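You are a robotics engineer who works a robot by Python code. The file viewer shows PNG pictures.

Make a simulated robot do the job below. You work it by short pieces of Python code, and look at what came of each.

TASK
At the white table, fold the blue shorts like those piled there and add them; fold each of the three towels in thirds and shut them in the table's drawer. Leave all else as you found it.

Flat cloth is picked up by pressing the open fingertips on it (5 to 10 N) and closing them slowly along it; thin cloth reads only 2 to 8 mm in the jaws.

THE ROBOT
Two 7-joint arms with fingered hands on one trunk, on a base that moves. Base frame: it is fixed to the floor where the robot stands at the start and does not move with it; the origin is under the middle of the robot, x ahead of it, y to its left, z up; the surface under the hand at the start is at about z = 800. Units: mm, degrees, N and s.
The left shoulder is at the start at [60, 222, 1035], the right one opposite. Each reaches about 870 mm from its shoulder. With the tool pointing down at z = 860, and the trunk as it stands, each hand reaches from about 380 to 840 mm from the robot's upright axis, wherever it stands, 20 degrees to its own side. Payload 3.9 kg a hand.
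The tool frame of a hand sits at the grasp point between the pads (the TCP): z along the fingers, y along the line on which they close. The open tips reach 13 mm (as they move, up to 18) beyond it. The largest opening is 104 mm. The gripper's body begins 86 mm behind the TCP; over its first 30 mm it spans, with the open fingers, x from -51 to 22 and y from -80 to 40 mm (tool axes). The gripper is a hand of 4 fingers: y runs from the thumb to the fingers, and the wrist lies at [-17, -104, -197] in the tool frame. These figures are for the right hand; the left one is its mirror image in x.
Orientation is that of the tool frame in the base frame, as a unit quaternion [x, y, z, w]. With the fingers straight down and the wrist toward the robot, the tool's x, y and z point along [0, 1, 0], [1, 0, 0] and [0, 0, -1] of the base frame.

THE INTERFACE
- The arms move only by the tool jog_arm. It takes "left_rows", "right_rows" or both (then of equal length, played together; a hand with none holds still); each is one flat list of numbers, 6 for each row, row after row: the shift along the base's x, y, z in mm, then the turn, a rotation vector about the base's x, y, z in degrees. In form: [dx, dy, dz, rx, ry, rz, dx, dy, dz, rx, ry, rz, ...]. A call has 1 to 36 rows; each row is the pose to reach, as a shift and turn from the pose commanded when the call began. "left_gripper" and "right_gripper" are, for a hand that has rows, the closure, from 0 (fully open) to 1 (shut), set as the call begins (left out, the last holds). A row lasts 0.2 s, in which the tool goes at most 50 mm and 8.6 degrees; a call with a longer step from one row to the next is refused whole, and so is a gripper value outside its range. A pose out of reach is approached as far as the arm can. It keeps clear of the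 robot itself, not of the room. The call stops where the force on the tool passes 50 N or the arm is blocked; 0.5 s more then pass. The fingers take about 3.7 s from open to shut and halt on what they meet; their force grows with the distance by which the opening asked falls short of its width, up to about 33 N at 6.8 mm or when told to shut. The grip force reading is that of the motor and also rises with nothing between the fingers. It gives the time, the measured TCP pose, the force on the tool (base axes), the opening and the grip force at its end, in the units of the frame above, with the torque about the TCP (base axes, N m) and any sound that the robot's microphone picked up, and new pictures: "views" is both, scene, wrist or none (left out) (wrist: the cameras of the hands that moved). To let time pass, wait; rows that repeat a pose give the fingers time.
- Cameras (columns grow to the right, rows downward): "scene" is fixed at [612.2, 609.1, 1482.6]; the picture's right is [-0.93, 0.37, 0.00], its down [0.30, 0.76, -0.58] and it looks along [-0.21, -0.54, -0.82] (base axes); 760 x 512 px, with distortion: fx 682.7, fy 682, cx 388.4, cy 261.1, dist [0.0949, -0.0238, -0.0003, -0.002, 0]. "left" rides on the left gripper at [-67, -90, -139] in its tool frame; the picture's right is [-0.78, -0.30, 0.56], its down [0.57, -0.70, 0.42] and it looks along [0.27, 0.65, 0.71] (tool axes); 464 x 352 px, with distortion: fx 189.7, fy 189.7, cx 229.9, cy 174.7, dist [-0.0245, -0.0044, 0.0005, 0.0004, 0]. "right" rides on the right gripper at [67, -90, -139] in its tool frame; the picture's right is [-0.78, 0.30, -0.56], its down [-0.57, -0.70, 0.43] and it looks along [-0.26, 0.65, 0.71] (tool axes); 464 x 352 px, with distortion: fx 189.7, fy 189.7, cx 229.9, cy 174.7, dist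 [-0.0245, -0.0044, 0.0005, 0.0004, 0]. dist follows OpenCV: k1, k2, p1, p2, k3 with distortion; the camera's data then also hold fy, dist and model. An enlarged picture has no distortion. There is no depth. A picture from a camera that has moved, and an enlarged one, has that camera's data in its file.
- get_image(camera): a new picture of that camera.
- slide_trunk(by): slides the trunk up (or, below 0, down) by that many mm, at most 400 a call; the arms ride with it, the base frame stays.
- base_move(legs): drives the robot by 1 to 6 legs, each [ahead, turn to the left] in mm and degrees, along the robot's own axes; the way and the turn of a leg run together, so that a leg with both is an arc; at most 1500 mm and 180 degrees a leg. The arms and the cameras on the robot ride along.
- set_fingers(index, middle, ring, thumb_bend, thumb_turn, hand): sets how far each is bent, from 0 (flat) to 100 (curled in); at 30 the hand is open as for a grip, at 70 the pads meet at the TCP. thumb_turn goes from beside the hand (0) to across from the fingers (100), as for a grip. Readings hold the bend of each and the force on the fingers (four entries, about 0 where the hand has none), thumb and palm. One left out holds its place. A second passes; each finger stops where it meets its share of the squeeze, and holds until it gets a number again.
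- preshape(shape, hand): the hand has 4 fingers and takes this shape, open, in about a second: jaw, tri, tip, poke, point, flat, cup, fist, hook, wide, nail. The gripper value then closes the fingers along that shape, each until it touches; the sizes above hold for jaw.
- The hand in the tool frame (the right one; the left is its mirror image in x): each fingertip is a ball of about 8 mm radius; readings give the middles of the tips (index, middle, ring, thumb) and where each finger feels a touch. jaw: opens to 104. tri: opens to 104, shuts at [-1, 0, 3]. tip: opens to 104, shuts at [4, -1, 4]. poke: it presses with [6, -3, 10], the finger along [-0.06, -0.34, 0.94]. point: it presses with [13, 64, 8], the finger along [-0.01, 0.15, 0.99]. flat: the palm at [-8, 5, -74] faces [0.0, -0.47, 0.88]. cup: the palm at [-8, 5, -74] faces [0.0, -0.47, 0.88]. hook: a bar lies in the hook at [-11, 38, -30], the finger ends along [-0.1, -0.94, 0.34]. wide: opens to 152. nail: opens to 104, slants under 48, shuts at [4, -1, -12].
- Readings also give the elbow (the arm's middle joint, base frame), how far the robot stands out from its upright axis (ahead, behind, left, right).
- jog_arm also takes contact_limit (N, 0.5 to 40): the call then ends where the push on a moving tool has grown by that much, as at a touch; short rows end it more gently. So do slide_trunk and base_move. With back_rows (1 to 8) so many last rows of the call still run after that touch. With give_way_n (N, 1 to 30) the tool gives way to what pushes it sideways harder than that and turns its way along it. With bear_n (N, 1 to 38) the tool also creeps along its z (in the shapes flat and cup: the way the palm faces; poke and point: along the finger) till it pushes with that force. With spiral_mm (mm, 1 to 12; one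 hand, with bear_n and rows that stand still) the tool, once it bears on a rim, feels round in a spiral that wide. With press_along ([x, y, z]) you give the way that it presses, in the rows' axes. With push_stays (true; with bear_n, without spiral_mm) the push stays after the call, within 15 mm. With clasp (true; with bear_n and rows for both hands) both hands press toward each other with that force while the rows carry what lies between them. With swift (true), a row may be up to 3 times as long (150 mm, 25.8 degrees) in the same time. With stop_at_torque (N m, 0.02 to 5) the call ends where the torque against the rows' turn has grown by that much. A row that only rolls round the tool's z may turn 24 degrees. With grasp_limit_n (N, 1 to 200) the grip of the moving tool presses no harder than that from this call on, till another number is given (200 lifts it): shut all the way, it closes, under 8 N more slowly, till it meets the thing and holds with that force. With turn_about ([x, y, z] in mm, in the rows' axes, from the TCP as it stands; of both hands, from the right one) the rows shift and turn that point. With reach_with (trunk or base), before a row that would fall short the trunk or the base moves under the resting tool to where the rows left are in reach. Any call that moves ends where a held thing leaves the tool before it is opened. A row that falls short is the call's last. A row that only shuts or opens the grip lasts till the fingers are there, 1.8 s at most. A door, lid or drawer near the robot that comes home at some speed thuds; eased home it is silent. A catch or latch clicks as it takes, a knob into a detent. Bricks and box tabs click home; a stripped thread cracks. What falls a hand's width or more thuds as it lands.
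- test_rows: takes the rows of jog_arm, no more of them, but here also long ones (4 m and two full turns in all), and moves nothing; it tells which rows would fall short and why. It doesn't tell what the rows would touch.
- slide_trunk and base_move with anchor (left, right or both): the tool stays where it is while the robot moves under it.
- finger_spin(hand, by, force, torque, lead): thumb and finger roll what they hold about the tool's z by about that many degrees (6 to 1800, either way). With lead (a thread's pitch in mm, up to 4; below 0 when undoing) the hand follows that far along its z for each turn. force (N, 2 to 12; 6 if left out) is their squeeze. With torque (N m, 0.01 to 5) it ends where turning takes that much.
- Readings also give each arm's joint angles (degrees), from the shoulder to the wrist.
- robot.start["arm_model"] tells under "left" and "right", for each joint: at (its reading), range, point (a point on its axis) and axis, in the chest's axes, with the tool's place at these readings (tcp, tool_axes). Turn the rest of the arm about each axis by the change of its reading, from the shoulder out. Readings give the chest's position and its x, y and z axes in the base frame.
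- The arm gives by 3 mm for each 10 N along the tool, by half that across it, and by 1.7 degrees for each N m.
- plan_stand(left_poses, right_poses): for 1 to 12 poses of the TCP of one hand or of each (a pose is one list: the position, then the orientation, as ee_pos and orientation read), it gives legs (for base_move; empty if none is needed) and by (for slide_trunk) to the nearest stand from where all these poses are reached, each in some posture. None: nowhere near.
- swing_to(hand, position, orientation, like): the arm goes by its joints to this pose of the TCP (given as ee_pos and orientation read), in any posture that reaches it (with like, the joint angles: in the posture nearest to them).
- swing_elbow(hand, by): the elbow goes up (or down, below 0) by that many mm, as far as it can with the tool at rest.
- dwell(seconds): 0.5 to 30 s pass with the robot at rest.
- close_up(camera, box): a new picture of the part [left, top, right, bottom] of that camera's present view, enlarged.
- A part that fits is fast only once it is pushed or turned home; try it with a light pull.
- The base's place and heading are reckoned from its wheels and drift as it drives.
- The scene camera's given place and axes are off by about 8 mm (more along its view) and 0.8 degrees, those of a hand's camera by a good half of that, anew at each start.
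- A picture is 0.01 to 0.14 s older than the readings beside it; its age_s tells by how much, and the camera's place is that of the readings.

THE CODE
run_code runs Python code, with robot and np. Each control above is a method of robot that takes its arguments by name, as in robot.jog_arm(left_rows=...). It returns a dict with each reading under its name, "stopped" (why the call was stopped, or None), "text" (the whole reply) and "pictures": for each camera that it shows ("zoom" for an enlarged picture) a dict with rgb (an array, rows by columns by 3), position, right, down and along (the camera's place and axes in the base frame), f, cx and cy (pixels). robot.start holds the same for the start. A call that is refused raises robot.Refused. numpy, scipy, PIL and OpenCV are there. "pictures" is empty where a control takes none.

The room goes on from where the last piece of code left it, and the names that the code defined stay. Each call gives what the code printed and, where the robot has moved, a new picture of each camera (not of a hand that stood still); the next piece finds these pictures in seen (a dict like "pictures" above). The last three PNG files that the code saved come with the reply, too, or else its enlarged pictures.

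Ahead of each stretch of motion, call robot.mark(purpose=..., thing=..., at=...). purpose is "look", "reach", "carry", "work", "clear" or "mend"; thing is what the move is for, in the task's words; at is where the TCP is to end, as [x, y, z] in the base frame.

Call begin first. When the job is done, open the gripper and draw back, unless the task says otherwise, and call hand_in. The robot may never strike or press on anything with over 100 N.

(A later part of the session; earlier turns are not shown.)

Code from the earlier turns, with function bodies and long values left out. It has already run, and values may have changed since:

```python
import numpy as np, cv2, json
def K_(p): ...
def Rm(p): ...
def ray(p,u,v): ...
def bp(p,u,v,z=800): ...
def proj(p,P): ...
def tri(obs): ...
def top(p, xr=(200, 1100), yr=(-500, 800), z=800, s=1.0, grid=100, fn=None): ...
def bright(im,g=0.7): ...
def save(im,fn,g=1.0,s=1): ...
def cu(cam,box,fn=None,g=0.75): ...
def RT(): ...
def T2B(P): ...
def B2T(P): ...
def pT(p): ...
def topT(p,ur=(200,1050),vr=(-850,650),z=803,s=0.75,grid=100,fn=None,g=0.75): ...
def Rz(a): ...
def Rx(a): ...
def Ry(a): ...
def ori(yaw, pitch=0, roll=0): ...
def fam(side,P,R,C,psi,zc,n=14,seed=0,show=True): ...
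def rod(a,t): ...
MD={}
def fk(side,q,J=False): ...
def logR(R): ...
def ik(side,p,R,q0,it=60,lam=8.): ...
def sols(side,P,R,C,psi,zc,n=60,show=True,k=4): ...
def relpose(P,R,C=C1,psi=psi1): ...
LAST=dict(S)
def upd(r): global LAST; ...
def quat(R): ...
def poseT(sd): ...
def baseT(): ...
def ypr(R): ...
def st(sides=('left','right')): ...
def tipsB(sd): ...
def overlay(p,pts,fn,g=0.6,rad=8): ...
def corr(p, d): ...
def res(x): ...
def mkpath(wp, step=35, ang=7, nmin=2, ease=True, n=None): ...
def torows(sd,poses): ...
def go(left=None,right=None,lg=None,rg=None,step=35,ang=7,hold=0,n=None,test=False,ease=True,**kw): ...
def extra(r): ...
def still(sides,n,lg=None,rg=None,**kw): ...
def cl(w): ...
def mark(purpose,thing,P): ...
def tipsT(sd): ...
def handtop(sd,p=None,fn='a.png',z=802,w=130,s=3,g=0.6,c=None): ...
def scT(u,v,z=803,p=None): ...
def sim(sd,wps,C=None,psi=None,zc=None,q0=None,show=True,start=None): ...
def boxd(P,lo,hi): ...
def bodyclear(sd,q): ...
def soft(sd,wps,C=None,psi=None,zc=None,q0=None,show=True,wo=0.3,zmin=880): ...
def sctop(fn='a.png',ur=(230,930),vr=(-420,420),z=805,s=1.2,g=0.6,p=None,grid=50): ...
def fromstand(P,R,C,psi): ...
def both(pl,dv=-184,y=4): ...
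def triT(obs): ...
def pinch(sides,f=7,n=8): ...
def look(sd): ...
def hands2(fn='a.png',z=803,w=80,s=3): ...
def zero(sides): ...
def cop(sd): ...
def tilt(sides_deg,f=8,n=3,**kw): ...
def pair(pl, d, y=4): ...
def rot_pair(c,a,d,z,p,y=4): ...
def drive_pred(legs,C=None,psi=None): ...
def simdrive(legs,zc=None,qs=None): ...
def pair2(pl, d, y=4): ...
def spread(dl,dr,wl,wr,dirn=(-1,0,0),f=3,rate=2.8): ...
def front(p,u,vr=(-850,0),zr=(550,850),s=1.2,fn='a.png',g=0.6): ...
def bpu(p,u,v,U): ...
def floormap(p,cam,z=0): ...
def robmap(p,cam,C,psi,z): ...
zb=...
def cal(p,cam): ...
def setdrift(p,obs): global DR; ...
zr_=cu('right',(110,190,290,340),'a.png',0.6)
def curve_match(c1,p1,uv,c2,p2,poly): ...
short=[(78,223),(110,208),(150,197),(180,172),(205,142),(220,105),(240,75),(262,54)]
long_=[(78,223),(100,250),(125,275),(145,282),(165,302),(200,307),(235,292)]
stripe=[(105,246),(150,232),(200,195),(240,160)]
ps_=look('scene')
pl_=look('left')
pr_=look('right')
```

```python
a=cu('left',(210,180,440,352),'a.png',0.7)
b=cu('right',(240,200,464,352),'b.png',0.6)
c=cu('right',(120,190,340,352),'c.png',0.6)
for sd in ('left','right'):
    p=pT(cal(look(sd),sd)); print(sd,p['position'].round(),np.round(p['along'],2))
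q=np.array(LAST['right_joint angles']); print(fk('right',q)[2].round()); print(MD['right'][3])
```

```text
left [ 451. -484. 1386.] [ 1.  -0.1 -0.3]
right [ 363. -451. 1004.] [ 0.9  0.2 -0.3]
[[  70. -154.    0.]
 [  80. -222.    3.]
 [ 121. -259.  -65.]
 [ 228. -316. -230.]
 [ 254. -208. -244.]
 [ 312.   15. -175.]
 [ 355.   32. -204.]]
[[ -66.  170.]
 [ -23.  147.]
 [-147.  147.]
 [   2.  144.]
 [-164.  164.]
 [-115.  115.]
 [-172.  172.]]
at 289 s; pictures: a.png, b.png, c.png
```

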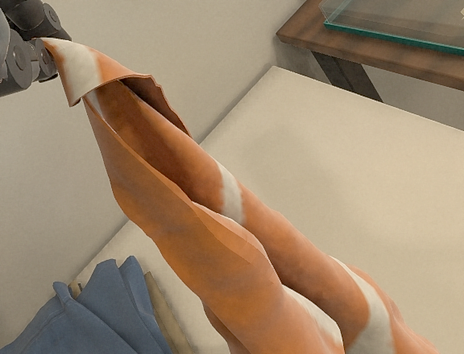

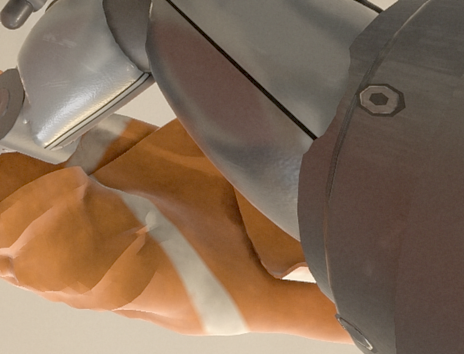

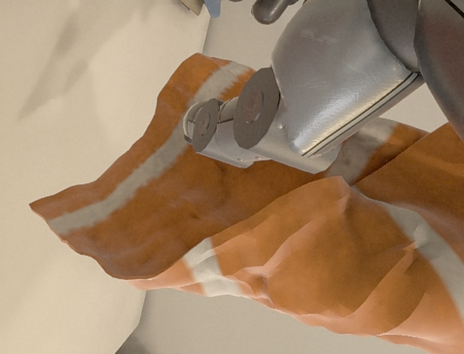

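```python
pl_=look('left'); pr_=look('right')
R_=cal(pr_,'right'); L_=cal(pl_,'left')
pts=[]
for U in (540,560,580,600,620,640):
    X=bpu(R_,373,318,U); print(U,X.round(), proj(L_,T2B(X))[0].round()); pts.append(T2B(X))
z=cu('left',(280,270,420,352),None); overlay(cal(z,'left'),pts,'a.png',0.7,3)
z=cu('right',(330,280,430,352),'b.png',0.5)
```

```text
540 [ 540. -494. 1078.] [412. 388.]
560 [ 560. -499. 1087.] [393. 363.]
580 [ 580. -504. 1095.] [376. 340.]
600 [ 600. -509. 1103.] [360. 319.]
620 [ 620. -514. 1112.] [346. 300.]
640 [ 640. -519. 1120.] [333. 284.]
at 289 s; pictures: a.png, b.png
```

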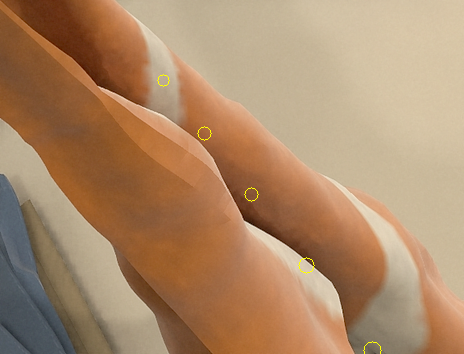

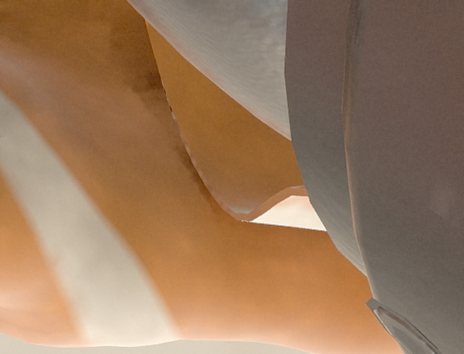

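```python
for yaw,roll,dz in [(95,-48,0),(100,-65,0),(100,-80,0),(105,-80,80),(105,-90,100)]:
    R=ori(yaw,0,roll); G=np.array([581,-539,876+dz]); 
    print('---',yaw,roll,dz,R[:,2].round(2))
    q=sim('right',[(G-R[:,2]*75,R),(G,R)])
    print('clr',bodyclear('right',q).min().round())
print('carry')
for P,R in [((520,-600,1200),ori(30,0,20)),((520,-600,1340),ori(-20,0,70))]:
    q=sim('right',[(P,R)],q0=q)
```

```text
--- 95 -48 0 [ 0.7  0.1 -0.7]
right [ 525.5 -543.9  926.2] [ 95.  -0. -48.] [ 32.  65. -75. 124.   1. -18.  -8.] err 0 0 elb [ 209. -933. 1167.] wr(rob) [ 367. -171. -208.]
right [ 581. -539.  876.] [ 95.  -0. -48.] [ 35.  55. -77. 107.   4. -12. -10.] err 0 0 elb [ 241. -902. 1138.] wr(rob) [ 422. -161. -259.]
clr 209.0
--- 100 -65 0 [ 0.9  0.2 -0.4]
right [ 514.1 -550.8  907.7] [100.  -0. -65.] [  3.  53. -51. 110. -52.   5.  11.] err 0 0 elb [ 114. -904. 1088.] wr(rob) [ 333. -198. -272.]
right [ 581. -539.  876.] [100.  -0. -65.] [ 12.  42. -51.  94. -50.  10.   9.] err 0 0 elb [ 161. -866. 1059.] wr(rob) [ 398. -180. -304.]
clr 186.0
--- 100 -80 0 [ 1.   0.2 -0.2]
right [ 508.3 -551.8  889. ] [100.  -0. -80.] [  27.   61.  -75.  102. -122.  -27.   89.] err 0 0 elb [ 197. -926. 1143.] wr(rob) [ 308. -204. -339.]
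right [ 581. -539.  876.] [100.  -0. -80.] [  36.   53.  -78.   88. -126.  -26.   99.] err 0 0 elb [ 248. -895. 1134.] wr(rob) [ 379. -185. -352.]
clr 214.0
--- 105 -80 80 [ 0.9  0.2 -0.2]
right [ 509.7 -558.1  969. ] [105.  -0. -80.] [-16.  33. -24. 111. -70.  31.   4.] err 0 0 elb [  30. -824. 1033.] wr(rob) [ 324. -223. -259.]
right [ 581. -539.  956.] [105.  -0. -80.] [ -2.  28. -27.  98. -70.  30.   5.] err 0 0 elb [ 103. -808. 1015.] wr(rob) [ 393. -198. -272.]
clr 157.0
--- 105 -90 100 [ 1.   0.3 -0. ]
right [ 508.6 -558.4  976. ] [105.  -0. -90.] [  30.   70.  -72.  111. -129.  -31.   94.] err 0 0 elb [ 192. -948. 1187.] wr(rob) [ 317. -226. -286.]
right [ 581. -539.  976.] [105.  -0. -90.] [  39.   62.  -73.  100. -131.  -28.  102.] err 0 0 elb [ 240. -922. 1174.] wr(rob) [ 388. -200. -286.]
clr 213.0
carry
right [ 520. -600. 1200.] [30. -0. 20.] [ 134.   89. -121.  131.  123.  -35.   22.] err 0 0 elb [ 188. -918. 1456.] wr(rob) [ 443. -228.  100.]
right [ 520. -600. 1340.] [-20.  -0.  70.] [ 157.  111. -142.  141.   92.  -20.   99.] err 26 9 elb [ 104. -955. 1392.] wr(rob) [ 380. -280.  138.]
at 289 s; pictures: none, as the robot has not moved
```

```python
Lw=[((840,-605,1300),ori(-26,42)),((845,-608,1255),ori(-26,42)),((740,-560,1170),ori(-26,34)),((595,-495,1110),ori(-26,25))]
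Rw=[((520,-445,962),ori(62,0,-48)),((515,-447,962),ori(62,0,-48)),((490,-450,962),ori(62,0,-48)),((470,-452,962),ori(62,0,-48))]
q=sim('left',Lw); q=sim('right',Rw[-1:])
Lw=[(np.array(p,float),r) for p,r in Lw]; Rw=[(np.array(p,float),r) for p,r in Rw]
go(Lw,Rw,step=25,test=True)
```

```text
left [ 840. -605. 1300.] [-26.  42.   0.] [ 71.  14. -37.  68.  12. -46.  41.] err 0 0 elb [ 437. -283. 1216.] wr(rob) [610.  14.  98.]
left [ 845. -608. 1255.] [-26.  42.   0.] [ 67.  13. -38.  66.   7. -42.  44.] err 0 0 elb [ 430. -283. 1194.] wr(rob) [616.  11.  53.]
left [ 740. -560. 1170.] [-26.  34.  -0.] [ 47.  21. -40.  98.   5. -58.  44.] err 0 0 elb [ 387. -211. 1113.] wr(rob) [519.  45.  -4.]
left [ 595. -495. 1110.] [-26.  25.  -0.] [ 27.  31. -42. 129.   3. -74.  44.] err 0 0 elb [ 309. -138. 1061.] wr(rob) [386.  90. -35.]
right [ 470. -452.  962.] [ 62.  -0. -48.] [ 23.  30. -78. 125. -25. -75.  10.] err 0 0 elb [ 218. -809. 1041.] wr(rob) [ 253.   -1. -173.]
27 rows: every row is in reach
left fingertips at the last pose, as now bent (base frame): [[710.0, -317.0, 1107.0], [715.0, -299.0, 1107.0], [714.0, -281.0, 1110.0], [706.0, -304.0, 1106.0]]
right fingertips at the last pose, as now bent (base frame): [[580.0, -269.0, 952.0], [594.0, -272.0, 967.0], [606.0, -275.0, 985.0], [572.0, -338.0, 960.0]]
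at 289 s; pictures: scene
```

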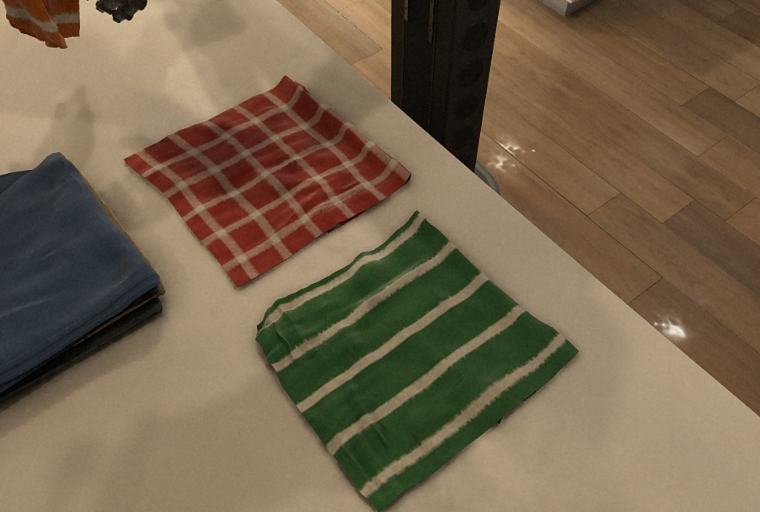

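```python
Rw=[(np.array(p,float),ori(62,0,-48)) for p in [(520,-445,957),(515,-447,955),(490,-450,948),(470,-452,940)]]
mark('work','orange towel',Lw[-1][0])
r=go(Lw,Rw,step=25,views='both'); st()
save(r['pictures']['right']['rgb'],'a.png',0.7,2); save(r['pictures']['left']['rgb'],'b.png',0.7,2)
cu('scene',(0,0,230,155),'c.png',0.6)
```

```text
> left joints allow a turn about the tool's z of: [250.0, -70.0]
  > right joints allow a turn about the tool's z of: [110.0, -40.0]
t 294.4 stopped None base [  50. -457.] -5.2 chest z 1279.1
  left [ 594.4 -494.9 1110. ] ypr [-26.  25.   0.] F [ 0.1 -0.1 -0.4] w 0.0 gf 32.5 ff [0.1, 0.0, 0.0, 0.0, 0.0, 0.0] elb [ 309. -139. 1059.] q [ 26.  30. -42. 130.   2. -74.  44.]
  right [ 469.5 -451.7  939.5] ypr [ 62.   0. -48.] F [ 0.1  0.1 -0.1] w 50.9 gf 0.2 ff [0.0, 0.0, 0.0, 0.0, 0.1, 0.0] elb [ 211. -811. 1038.] q [ 21.  31. -79. 122. -28. -72.  12.]
at 295 s; pictures: scene, right, left, a.png, b.png, c.png
```

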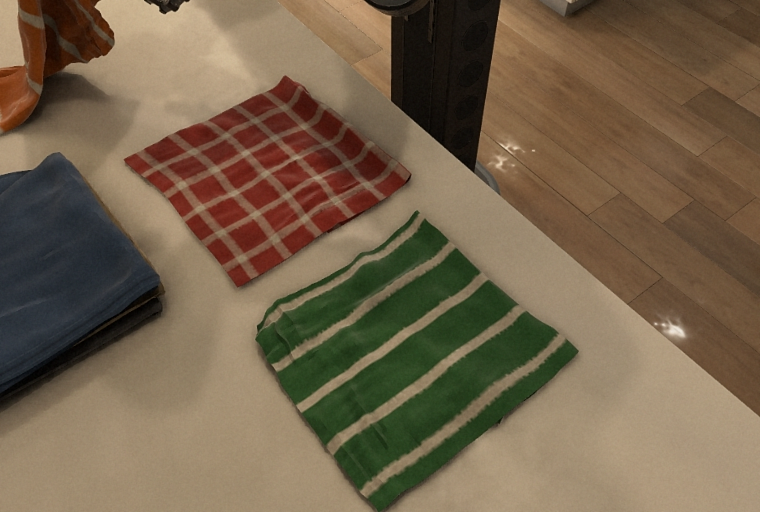

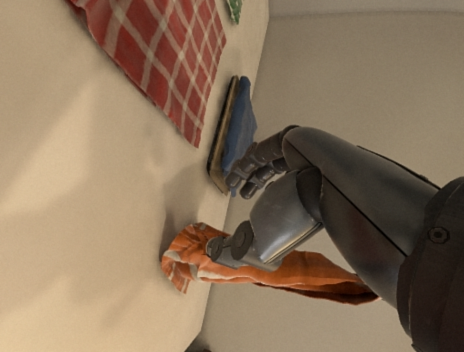

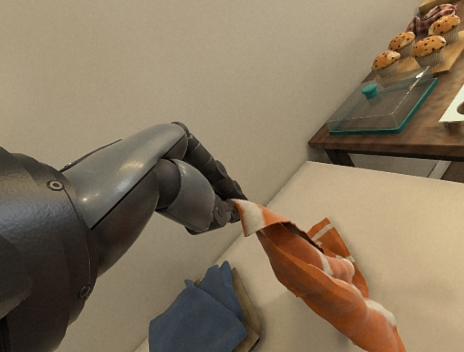

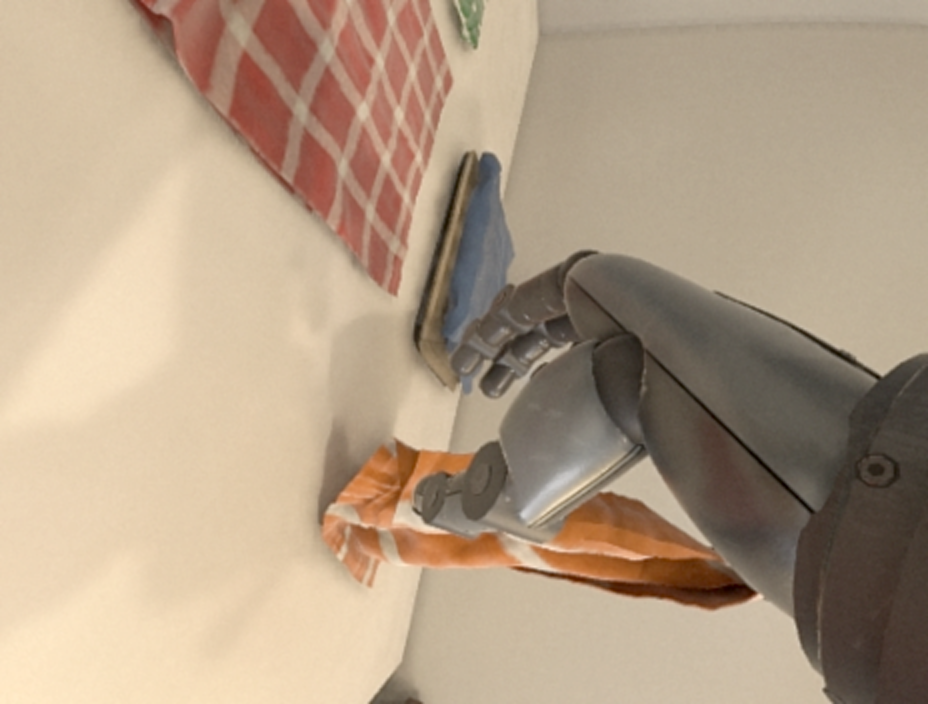

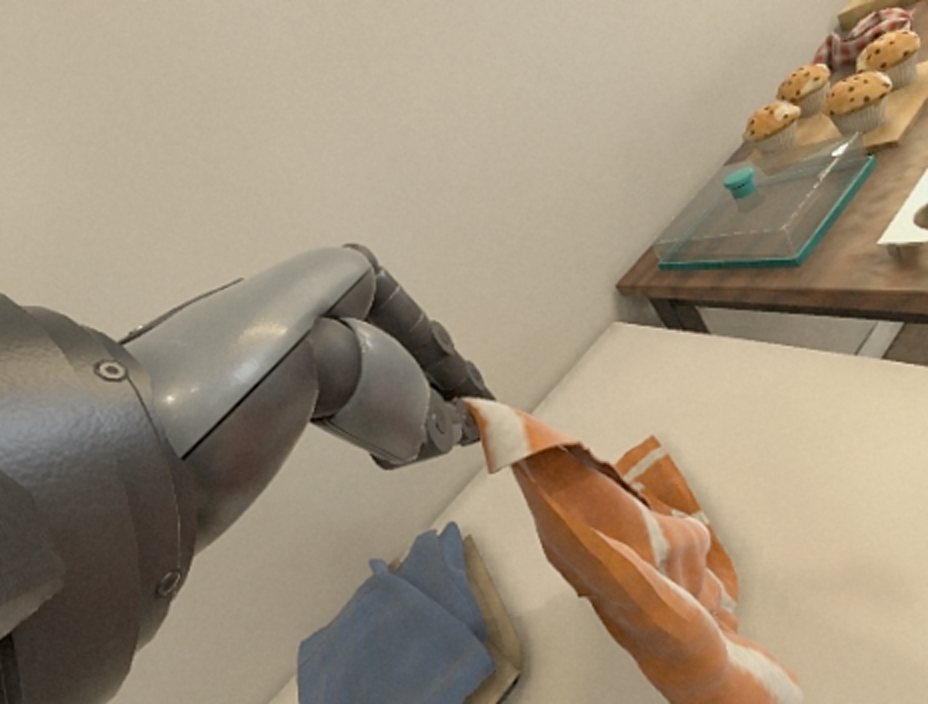

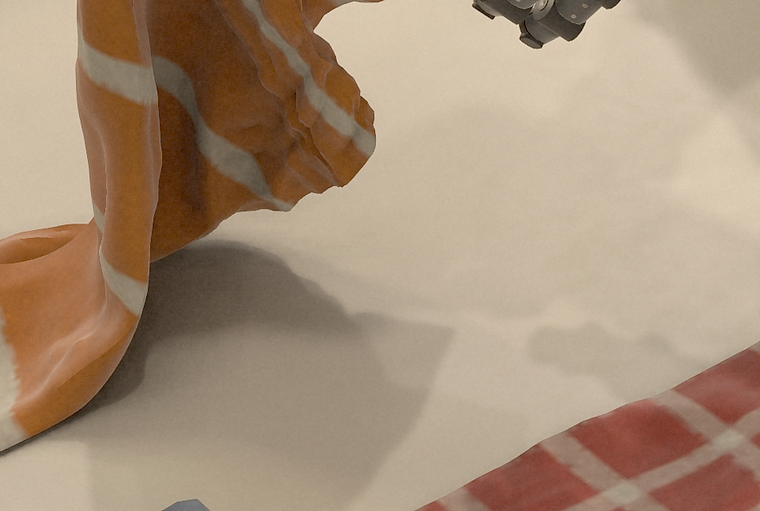

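```python
zr=cu('right',(140,195,280,305),'a.png',0.7)
zl=cu('left',(250,205,440,352),'b.png',0.7)
zs=cu('scene',(0,0,140,95),'c.png',0.55)
```

```text
at 297 s; pictures: a.png, b.png, c.png
```

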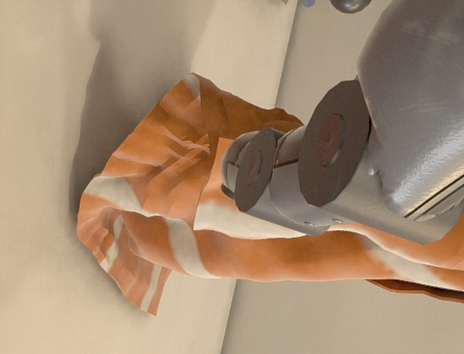

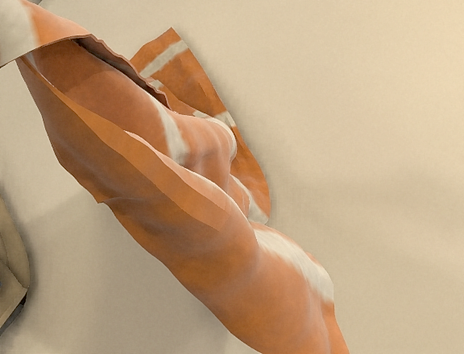

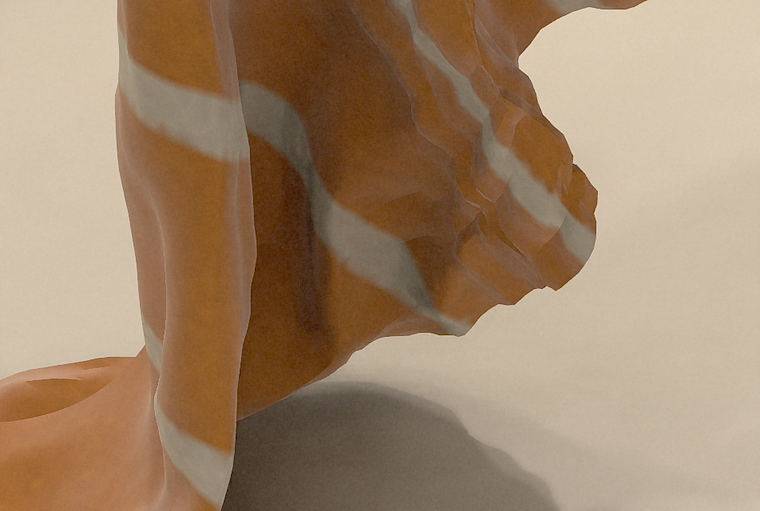

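```python
zr2=cu('right',(185,225,245,275),'a.png',0.8)
zs2=cu('scene',(85,0,135,34),'b.png',0.55)
print(triT([('right',zr,198,203),('scene',zs,590,6)]))
print(triT([('right',zr,195,228),('scene',zs,560,11)]))
S=pT(cal(zs,'scene'))
for px in [(560,11),(590,6),(645,2),(520,60),(597,200),(555,288),(465,332)]:
    print(px,[ (B2T(bp(cal(zs,'scene'),*px,z)).round().tolist(), proj(cal(zr,'right'),bp(cal(zs,'scene'),*px,z))[0].round().tolist()) for z in (840,860,880,900,920)])
```

```text
(array([ 523., -512.,  903.]), array([4.3, 4.3]))
(array([ 529., -521.,  900.]), array([3., 3.]))
(560, 11) [([506.0, -623.0, 840.0], [-72.0, 529.0]), ([514.0, -591.0, 860.0], [25.0, 428.0]), ([521.0, -559.0, 880.0], [113.0, 336.0]), ([529.0, -527.0, 900.0], [194.0, 252.0]), ([536.0, -495.0, 920.0], [269.0, 174.0])]
(590, 6) [([498.0, -619.0, 840.0], [-90.0, 533.0]), ([506.0, -588.0, 860.0], [12.0, 429.0]), ([513.0, -556.0, 880.0], [104.0, 334.0]), ([521.0, -524.0, 900.0], [188.0, 247.0]), ([529.0, -492.0, 920.0], [266.0, 168.0])]
(645, 2) [([484.0, -611.0, 840.0], [-118.0, 529.0]), ([492.0, -580.0, 860.0], [-9.0, 420.0]), ([500.0, -548.0, 880.0], [90.0, 321.0]), ([509.0, -517.0, 900.0], [179.0, 231.0]), ([517.0, -485.0, 920.0], [261.0, 149.0])]
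(520, 60) [([526.0, -607.0, 840.0], [-13.0, 444.0]), ([533.0, -576.0, 860.0], [71.0, 359.0]), ([540.0, -544.0, 880.0], [148.0, 279.0]), ([547.0, -513.0, 900.0], [221.0, 206.0]), ([554.0, -481.0, 920.0], [288.0, 137.0])]
(597, 200) [([536.0, -532.0, 840.0], [68.0, 218.0]), ([543.0, -502.0, 860.0], [137.0, 156.0]), ([550.0, -473.0, 880.0], [203.0, 97.0]), ([556.0, -444.0, 900.0], [265.0, 42.0]), ([563.0, -415.0, 920.0], [324.0, -11.0])]
(555, 288) [([563.0, -502.0, 840.0], [120.0, 143.0]), ([569.0, -474.0, 860.0], [180.0, 91.0]), ([574.0, -446.0, 880.0], [236.0, 42.0]), ([580.0, -417.0, 900.0], [291.0, -5.0]), ([586.0, -389.0, 920.0], [342.0, -50.0])]
(465, 332) [([590.0, -500.0, 840.0], [149.0, 136.0]), ([595.0, -471.0, 860.0], [203.0, 89.0]), ([600.0, -443.0, 880.0], [254.0, 44.0]), ([605.0, -415.0, 900.0], [303.0, -0.0]), ([610.0, -387.0, 920.0], [350.0, -42.0])]
at 299 s; pictures: a.png, b.png
```

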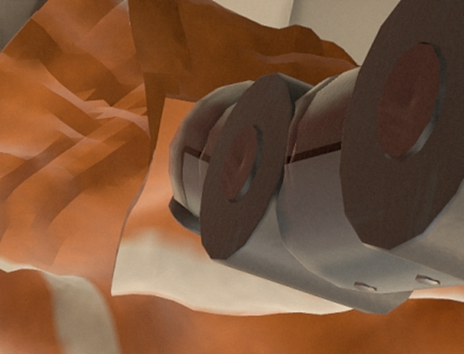

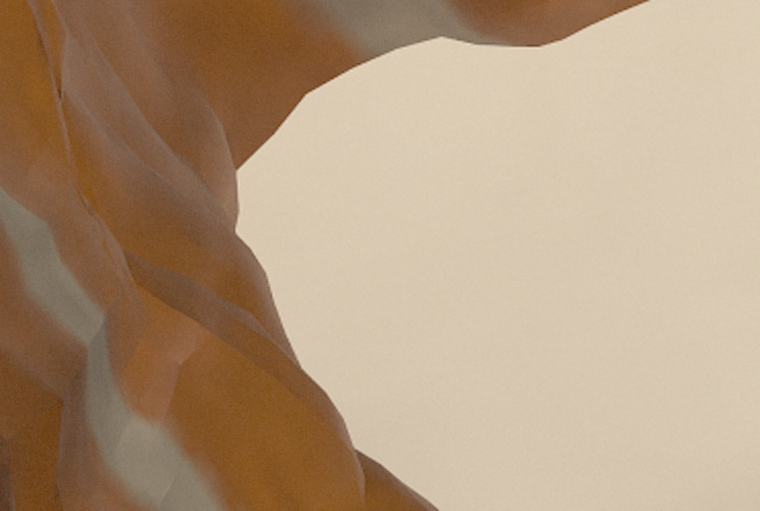

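```python
Rg=ori(-25,0,55); G=np.array([542,-504,926.])
Rw=[(np.array([455,-540,915.]),ori(45,0,-25)),(np.array([465,-600,930.]),ori(5,0,20)),(G-Rg[:,2]*75,Rg)]
q=sim('right',Rw+[(G,Rg)]); print(bodyclear('right',q).min())
go(None,Rw,test=True)
```

```text
right [ 455. -540.  915.] [ 45.  -0. -25.] [ 11.  41. -63. 132.  -8. -71.  20.] err 0 0 elb [ 155. -860. 1053.] wr(rob) [ 292.  -83. -179.]
right [ 465. -600.  930.] [ 5. -0. 20.] [ -8.  42. -32. 136.  21. -62.  46.] err 0 0 elb [  69. -863. 1052.] wr(rob) [ 338. -205. -170.]
right [ 516.  -559.7  969. ] [-25.   0.  55.] [-20.  15. -28. 130.   5. -43.  66.] err 0 0 elb [  13. -735. 1006.] wr(rob) [ 317. -186. -211.]
right [ 542. -504.  926.] [-25.   0.  55.] [-17.   5. -33. 117.  -3. -37.  67.] err 0 0 elb [  37. -688.  995.] wr(rob) [ 338. -128. -254.]
79.80914275588191
22 rows: every row is in reach
right fingertips at the last pose, as now bent (base frame): [[687.0, -390.0, 975.0], [685.0, -402.0, 958.0], [683.0, -416.0, 943.0], [618.0, -386.0, 968.0]]
at 299 s; pictures: scene
```

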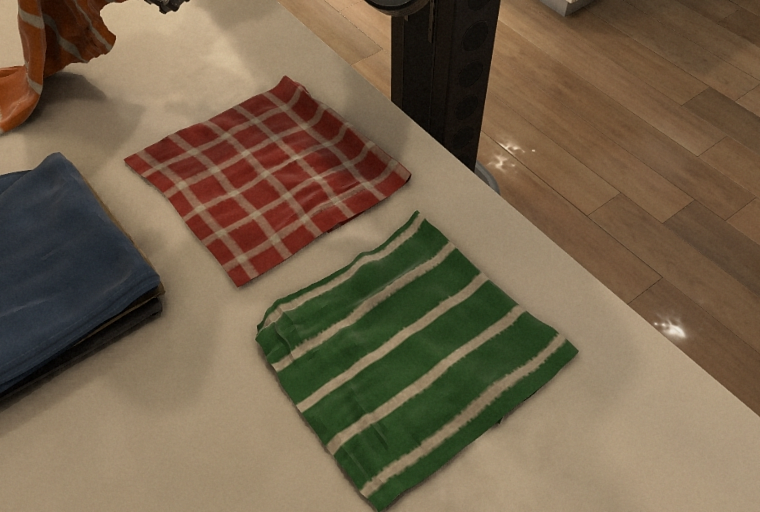

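```python
mark('reach','orange towel',G)
r=go(None,Rw,rg=cl(58),views='both'); st()
pr_=r['pictures']['right']
tg=[T2B(G+Rg@np.array(t)) for t in [(0,0,0),(0,-35,2),(10,35,3),(-11,35,3)]]
overlay(cal(pr_,'right'),tg,'a.png',0.7)
z1=cu('right',(170,130,330,290),None); overlay(cal(z1,'right'),tg,'b.png',0.7)
zs=cu('scene',(0,0,200,135),None); overlay(cal(zs,'scene'),tg,'c.png',0.55)
```

```text
> right joints allow a turn about the tool's z of: [40.0, -340.0]
t 303.4 stopped None base [  50. -457.] -5.2 chest z 1278.4
  left [ 594.8 -495.1 1110.3] ypr [-26.  25.   0.] F [ 0.1 -0.1 -0.3] w 0.0 gf 33.4 ff [0.0, 0.0, 0.1, 0.0, 0.0, 0.0] elb [ 311. -139. 1058.] q [ 26.  30. -42. 130.   2. -74.  44.]
  right [ 516.1 -560.   969.1] ypr [-25.   0.  55.] F [-0.1 -0.3  0. ] w 56.0 gf 0.1 ff [0.0, 0.0, 0.0, 0.0, 0.1, 0.0] elb [  15. -743. 1007.] q [-21.  16. -29. 131.   5. -43.  68.]
at 303 s; pictures: scene, right, a.png, b.png, c.png
```

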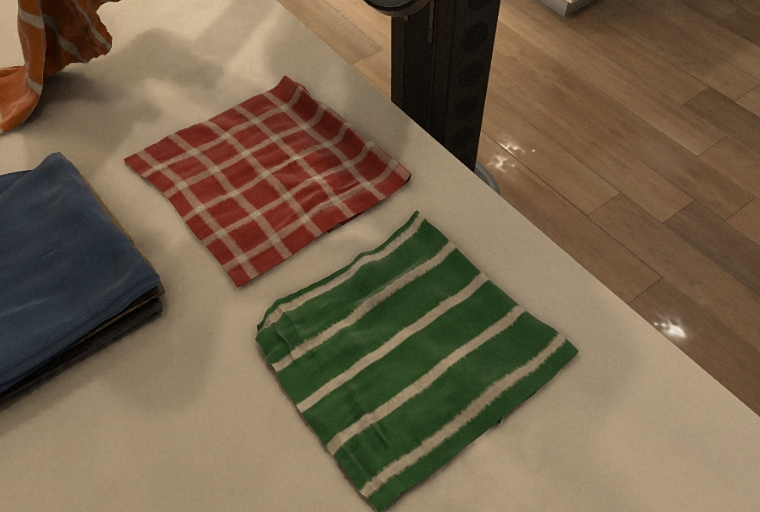

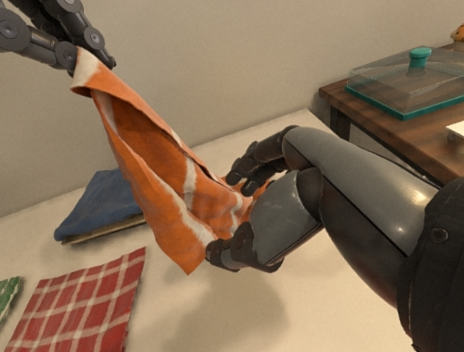

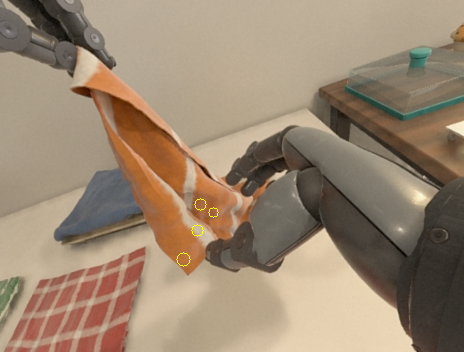

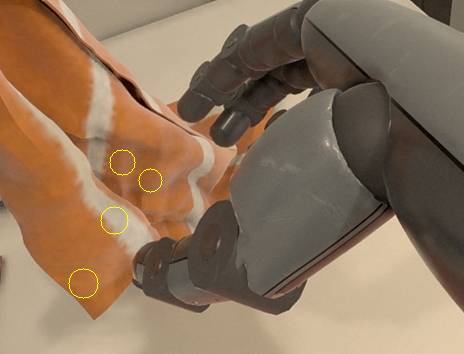

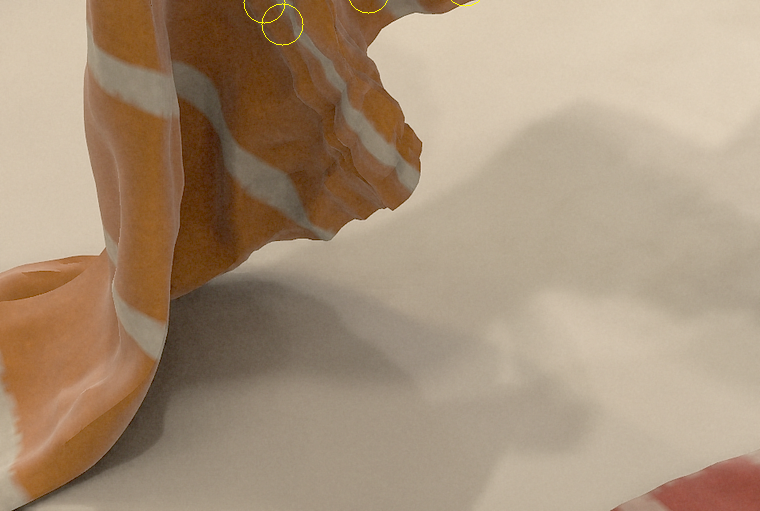

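```python
print(triT([('right',zr,218,137),('right',z1,93,319)]))
print(triT([('right',zr,198,203),('right',z1,133,256)]))
print(triT([('right',zr2,166,98),('right',z1,93,319)]))
print(triT([('right',zr2,128,232),('right',z1,133,256)]))
print(tipsT('right').round(), Rg.round(2))
```

```text
(array([ 501., -484.,  908.]), array([1.3, 1.3]))
(array([ 532., -508.,  899.]), array([4.2, 4.2]))
(array([ 501., -484.,  909.]), array([1.3, 1.3]))
(array([ 532., -507.,  899.]), array([3.2, 3.2]))
[[ 552. -567.  974.]
 [ 549. -579.  958.]
 [ 541. -592.  942.]
 [ 483. -542.  968.]] [[ 0.2  0.9  0.3]
 [ 0.5 -0.4  0.7]
 [ 0.8  0.  -0.6]]
at 303 s; pictures: none, as the robot has not moved
```

```python
Rg=ori(-16,0,55); G=np.array([534,-505,925.])
mark('reach','orange towel',G)
r=go(None,[(G-Rg[:,2]*40,Rg),(G,Rg)],rg=cl(68),step=18,views='both'); st(['right'])
z1=cu('right',(170,130,330,290),'a.png',0.7)
zs=cu('scene',(0,0,200,135),'b.png',0.55)
```

```text
> right joints allow a turn about the tool's z of: [50.0, -330.0]
t 304.9 stopped None base [  50. -457.] -5.2 chest z 1278.4
  right [ 534.2 -504.9  925.6] ypr [-16.   0.  55.] F [-0.2  0.4  0. ] w 65.3 gf 0.0 ff [0.1, 0.1, 0.0, 0.0, 0.0, 0.1] elb [  56. -748.  999.] q [-13.  17. -33. 120.  11. -37.  63.]
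at 305 s; pictures: scene, right, a.png, b.png
```

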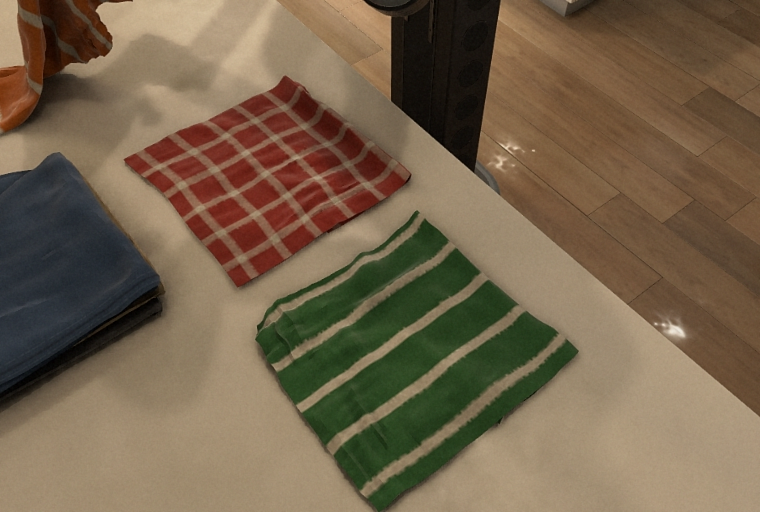

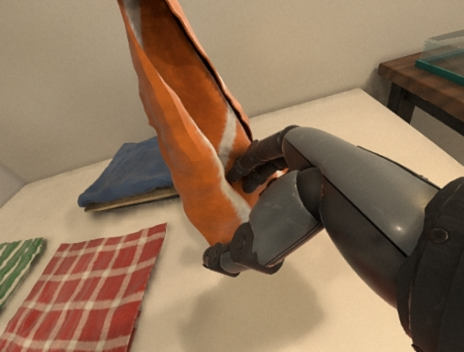

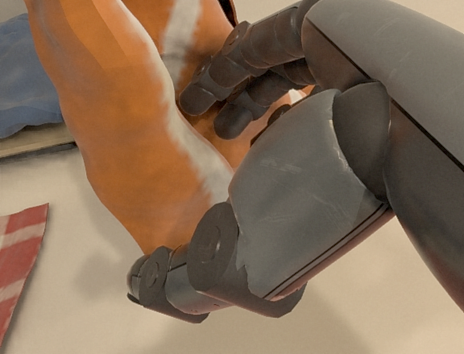

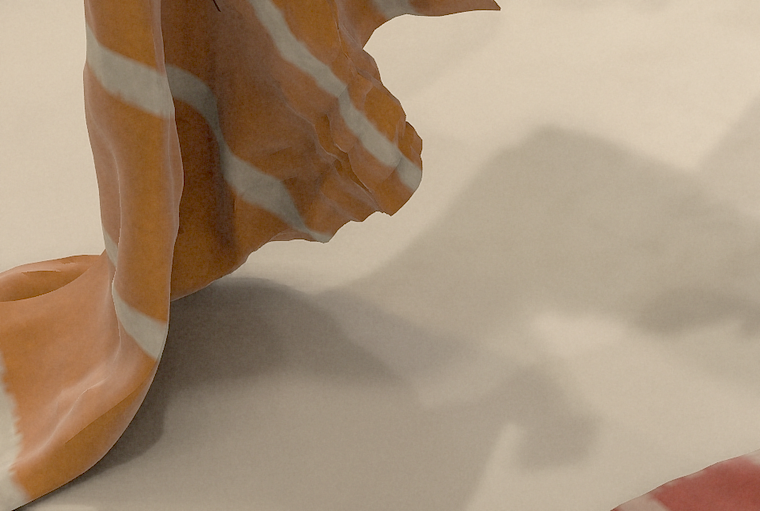

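```python
G2=G+np.array([2,8,0.])
r=go(None,[(G2,Rg)],rg=1,n=5,hold=6,views='both'); st(['right'])
z1=cu('right',(170,130,330,290),'a.png',0.7)
zs=cu('scene',(0,0,200,135),'b.png',0.55)
```

```text
> right joints allow a turn about the tool's z of: [40.0, -330.0]
t 307.6 stopped None base [  50. -457.] -5.2 chest z 1278.4
  right [ 535.8 -497.3  924.9] ypr [-16.   0.  55.] F [0.2 0.3 0. ] w 0.0 gf 0.1 ff [0.0, 0.1, 0.0, 0.1, 0.0, 0.1] elb [  59. -741.  997.] q [-12.  15. -34. 119.  10. -38.  63.]
at 308 s; pictures: scene, right, a.png, b.png
```

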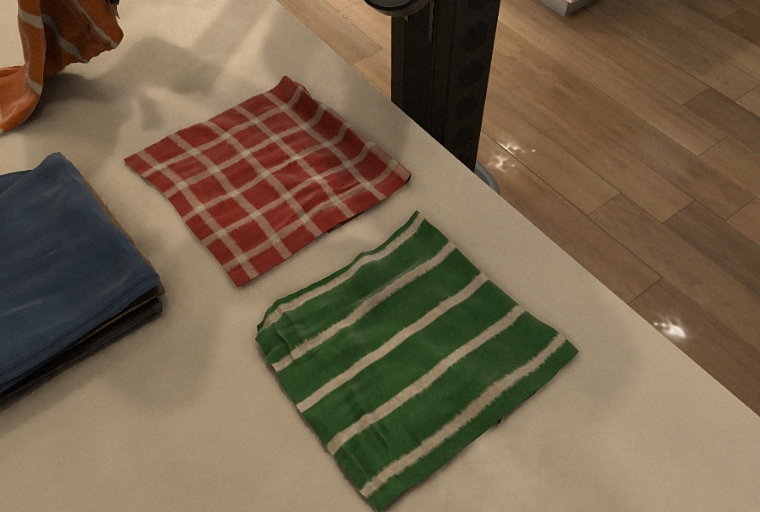

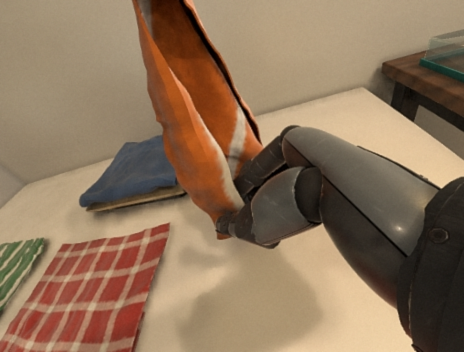

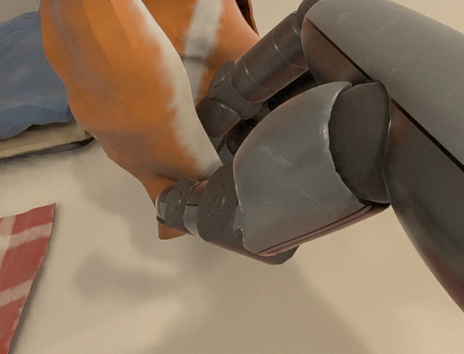

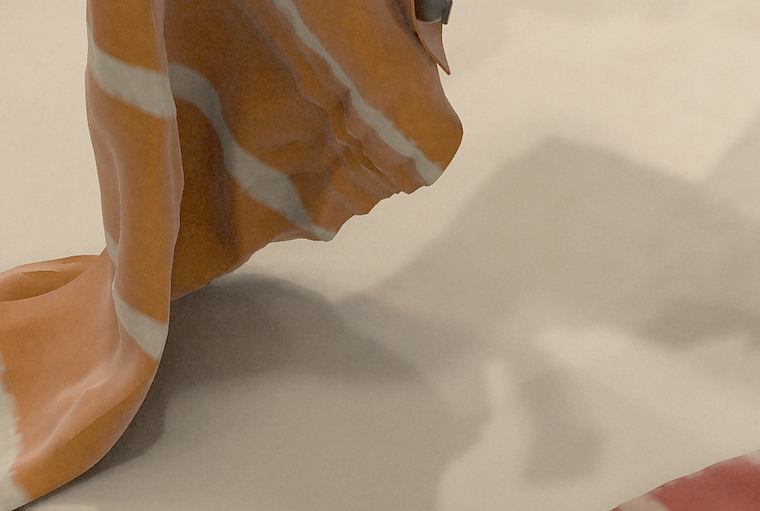

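```python
r=upd(robot.dwell(seconds=0.8)); st(); print([l for l in r['text'].split('\n') if l.startswith('right')])
```

```text
t 310.0 stopped None base [  50. -457.] -5.2 chest z 1278.4
  left [ 594.9 -495.1 1110.1] ypr [-26.  25.   0.] F [-0.2 -0.1 -1. ] w 0.0 gf 33.1 ff [0.0, 0.1, 0.0, 0.1, 0.1, 0.1] elb [ 309. -139. 1058.] q [ 26.  30. -42. 130.   2. -74.  44.]
  right [ 535.9 -497.4  925.1] ypr [-16.   0.  55.] F [ 0.1 -0.1  0.7] w 0.0 gf 32.8 ff [0.0, 0.0, 0.0, 0.0, 0.0, 0.0] elb [  59. -741.  997.] q [-12.  15. -34. 119.  10. -38.  63.]
['right_ee_pos: [653.4, -328.1, 925.1]', 'right_orientation: [0.625, 0.629, 0.326, -0.328]', 'right_contact_force: [0.1, -0.1, 0.7]', 'right_mean force: [0.1, 0.09, 0.65]', 'right_torque: [0.0, 0.0, 0.01]', 'right_width: 0.0', 'right_grip_force: 32.8', 'right_shape: jaw', 'right_bend: [71.0, 70.0, 72.0, 70.0, 100.0]', 'right_finger forces: [0.0, 0.0, 0.0, 0.0, 0.0, 0.0]', 'right_fingertips: [[7.3, 2.2, 4.2], [-10.7, 3.1, 5.9], [-29.2, 0.2, 0.1], [-3.0, -9.7, 3.4]]', 'right_joint angles: [-12.3, 15.3, -33.9, 118.8, 10.0, -37.5, 63.0]', 'right_elbow: [263.0, -694.9, 996.9]']
at 310 s; pictures: scene
```

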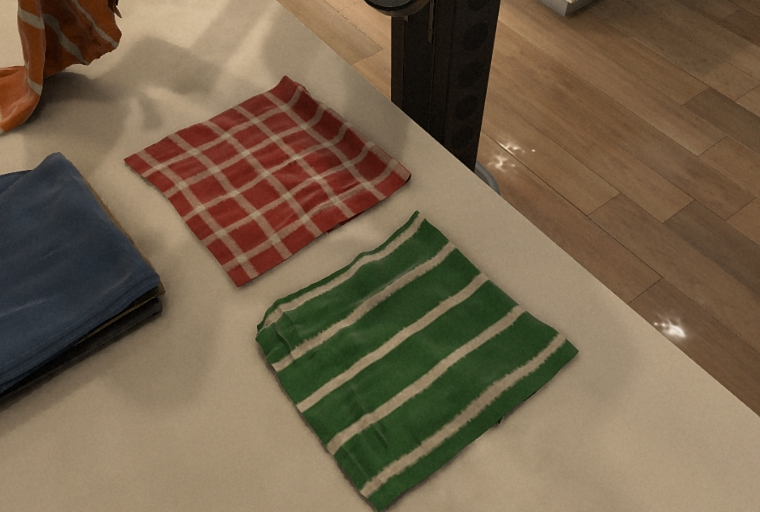

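```python
PL,_=poseT('left'); PR,_=poseT('right'); d0=(PR-PL)/np.linalg.norm(PR-PL); d1=np.array([0,-1.,0])
Lw=[];Rw=[]
for s in (0.2,0.4,0.6,0.8,1.0):
    om=np.arccos(d0@d1); d=(np.sin((1-s)*om)*d0+np.sin(s*om)*d1)/np.sin(om)
    pl=PL+(np.array([610,-452,1235.])-PL)*s
    Lw.append((pl,ori(-26+16*s,25+5*s))); Rw.append((pl+d*187,ori(-16+26*s,30*s,55*(1-s))))
q=sim('left',Lw); q=sim('right',Rw)
go(Lw,Rw,step=25,test=True)
```

```text
left [ 597.9 -486.5 1135.1] [-23.  26.   0.] [ 29.  30. -40. 130.   2. -79.  45.] err 0 0 elb [ 318. -145. 1064.] wr(rob) [382.  90. -12.]
left [ 600.9 -477.9 1160.1] [-20.  27.   0.] [ 31.  29. -39. 131.   2. -83.  46.] err 0 0 elb [ 329. -151. 1070.] wr(rob) [378.  90.   9.]
left [ 604.  -469.3 1185. ] [-16.  28.   0.] [ 34.  28. -37. 132.   1. -88.  47.] err 0 0 elb [ 341. -158. 1078.] wr(rob) [375.  90.  31.]
left [ 607.  -460.6 1210. ] [-13.  29.   0.] [ 37.  27. -36. 132.   1. -92.  48.] err 0 0 elb [ 354. -165. 1088.] wr(rob) [372.  89.  53.]
left [ 610. -452. 1235.] [-10.  30.  -0.] [ 41.  27. -35. 131.   0. -96.  49.] err 0 0 elb [ 367. -173. 1099.] wr(rob) [370.  88.  75.]
right [ 544.1 -545.9  966.1] [-11.   6.  44.] [ -6.  26. -31. 126.  14. -47.  59.] err 0 0 elb [  84. -796. 1010.] wr(rob) [ 368. -181. -194.]
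right [ 555.2 -588.8 1016.6] [-6. 12. 33.] [ -0.  35. -26. 132.  19. -55.  55.] err 0 0 elb [ 112. -840. 1033.] wr(rob) [ 379. -206. -131.]
right [ 570.8 -621.  1081. ] [-0. 18. 22.] [  8.  42. -22. 136.  23. -62.  51.] err 0 0 elb [ 149. -872. 1061.] wr(rob) [ 388. -218.  -62.]
right [ 589.6 -638.6 1155.4] [ 5. 24. 11.] [ 18.  46. -20. 137.  25. -70.  47.] err 0 0 elb [ 195. -891. 1094.] wr(rob) [ 393. -216.    8.]
right [ 610. -639. 1235.] [10. 30.  0.] [ 32.  49. -21. 136.  26. -76.  44.] err 0 0 elb [ 248. -895. 1134.] wr(rob) [ 396. -197.   75.]
17 rows: every row is in reach
left fingertips at the last pose, as now bent (base frame): [[715.0, -271.0, 1232.0], [714.0, -253.0, 1232.0], [708.0, -235.0, 1235.0], [708.0, -259.0, 1231.0]]
right fingertips at the last pose, as now bent (base frame): [[764.0, -435.0, 1232.0], [774.0, -451.0, 1231.0], [777.0, -469.0, 1235.0], [759.0, -449.0, 1226.0]]
at 310 s; pictures: scene
```

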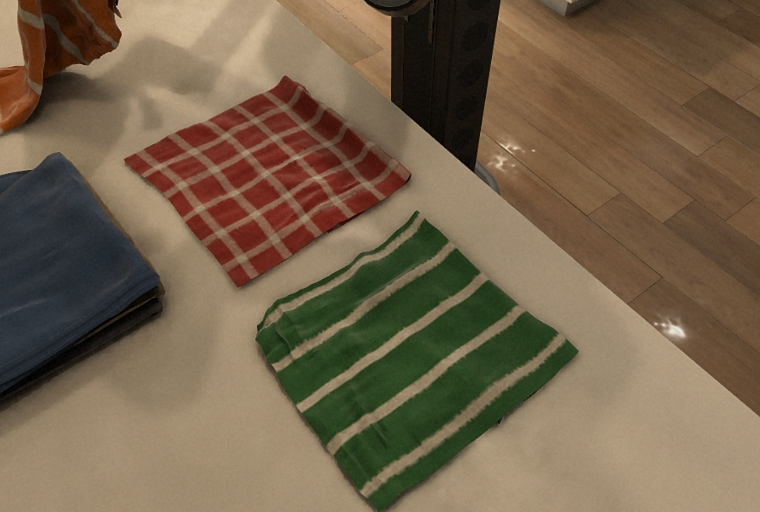

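```python
mark('work','orange towel',Rw[-1][0])
r=go(Lw,Rw,step=22,hold=2,views='both'); st()
save(r['pictures']['right']['rgb'],'a.png',0.7,2); save(r['pictures']['left']['rgb'],'b.png',0.7,2)
zs=cu('scene',(0,0,230,155),'c.png',0.6)
```

```text
> left joints allow a turn about the tool's z of: [260.0, -50.0]
  > right joints allow a turn about the tool's z of: [50.0, -230.0]
t 314.3 stopped None base [  50. -457.] -5.2 chest z 1278.6
  left [ 609.7 -452.  1235.1] ypr [-10.  30.   0.] F [ 0.  -0.3 -0.2] w 0.0 gf 32.5 ff [0.1, 0.0, 0.0, 0.1, 0.0, 0.0] elb [ 370. -173. 1099.] q [ 41.  26. -35. 132.   0. -97.  49.]
  right [ 610.3 -639.7 1234.9] ypr [10. 30. -0.] F [-0.1  0.4 -0.2] w 0.0 gf 33.3 ff [0.0, 0.0, 0.0, 0.0, 0.0, 0.1] elb [ 249. -899. 1137.] q [ 31.  50. -20. 137.  26. -76.  45.]
at 315 s; pictures: scene, right, left, a.png, b.png, c.png
```

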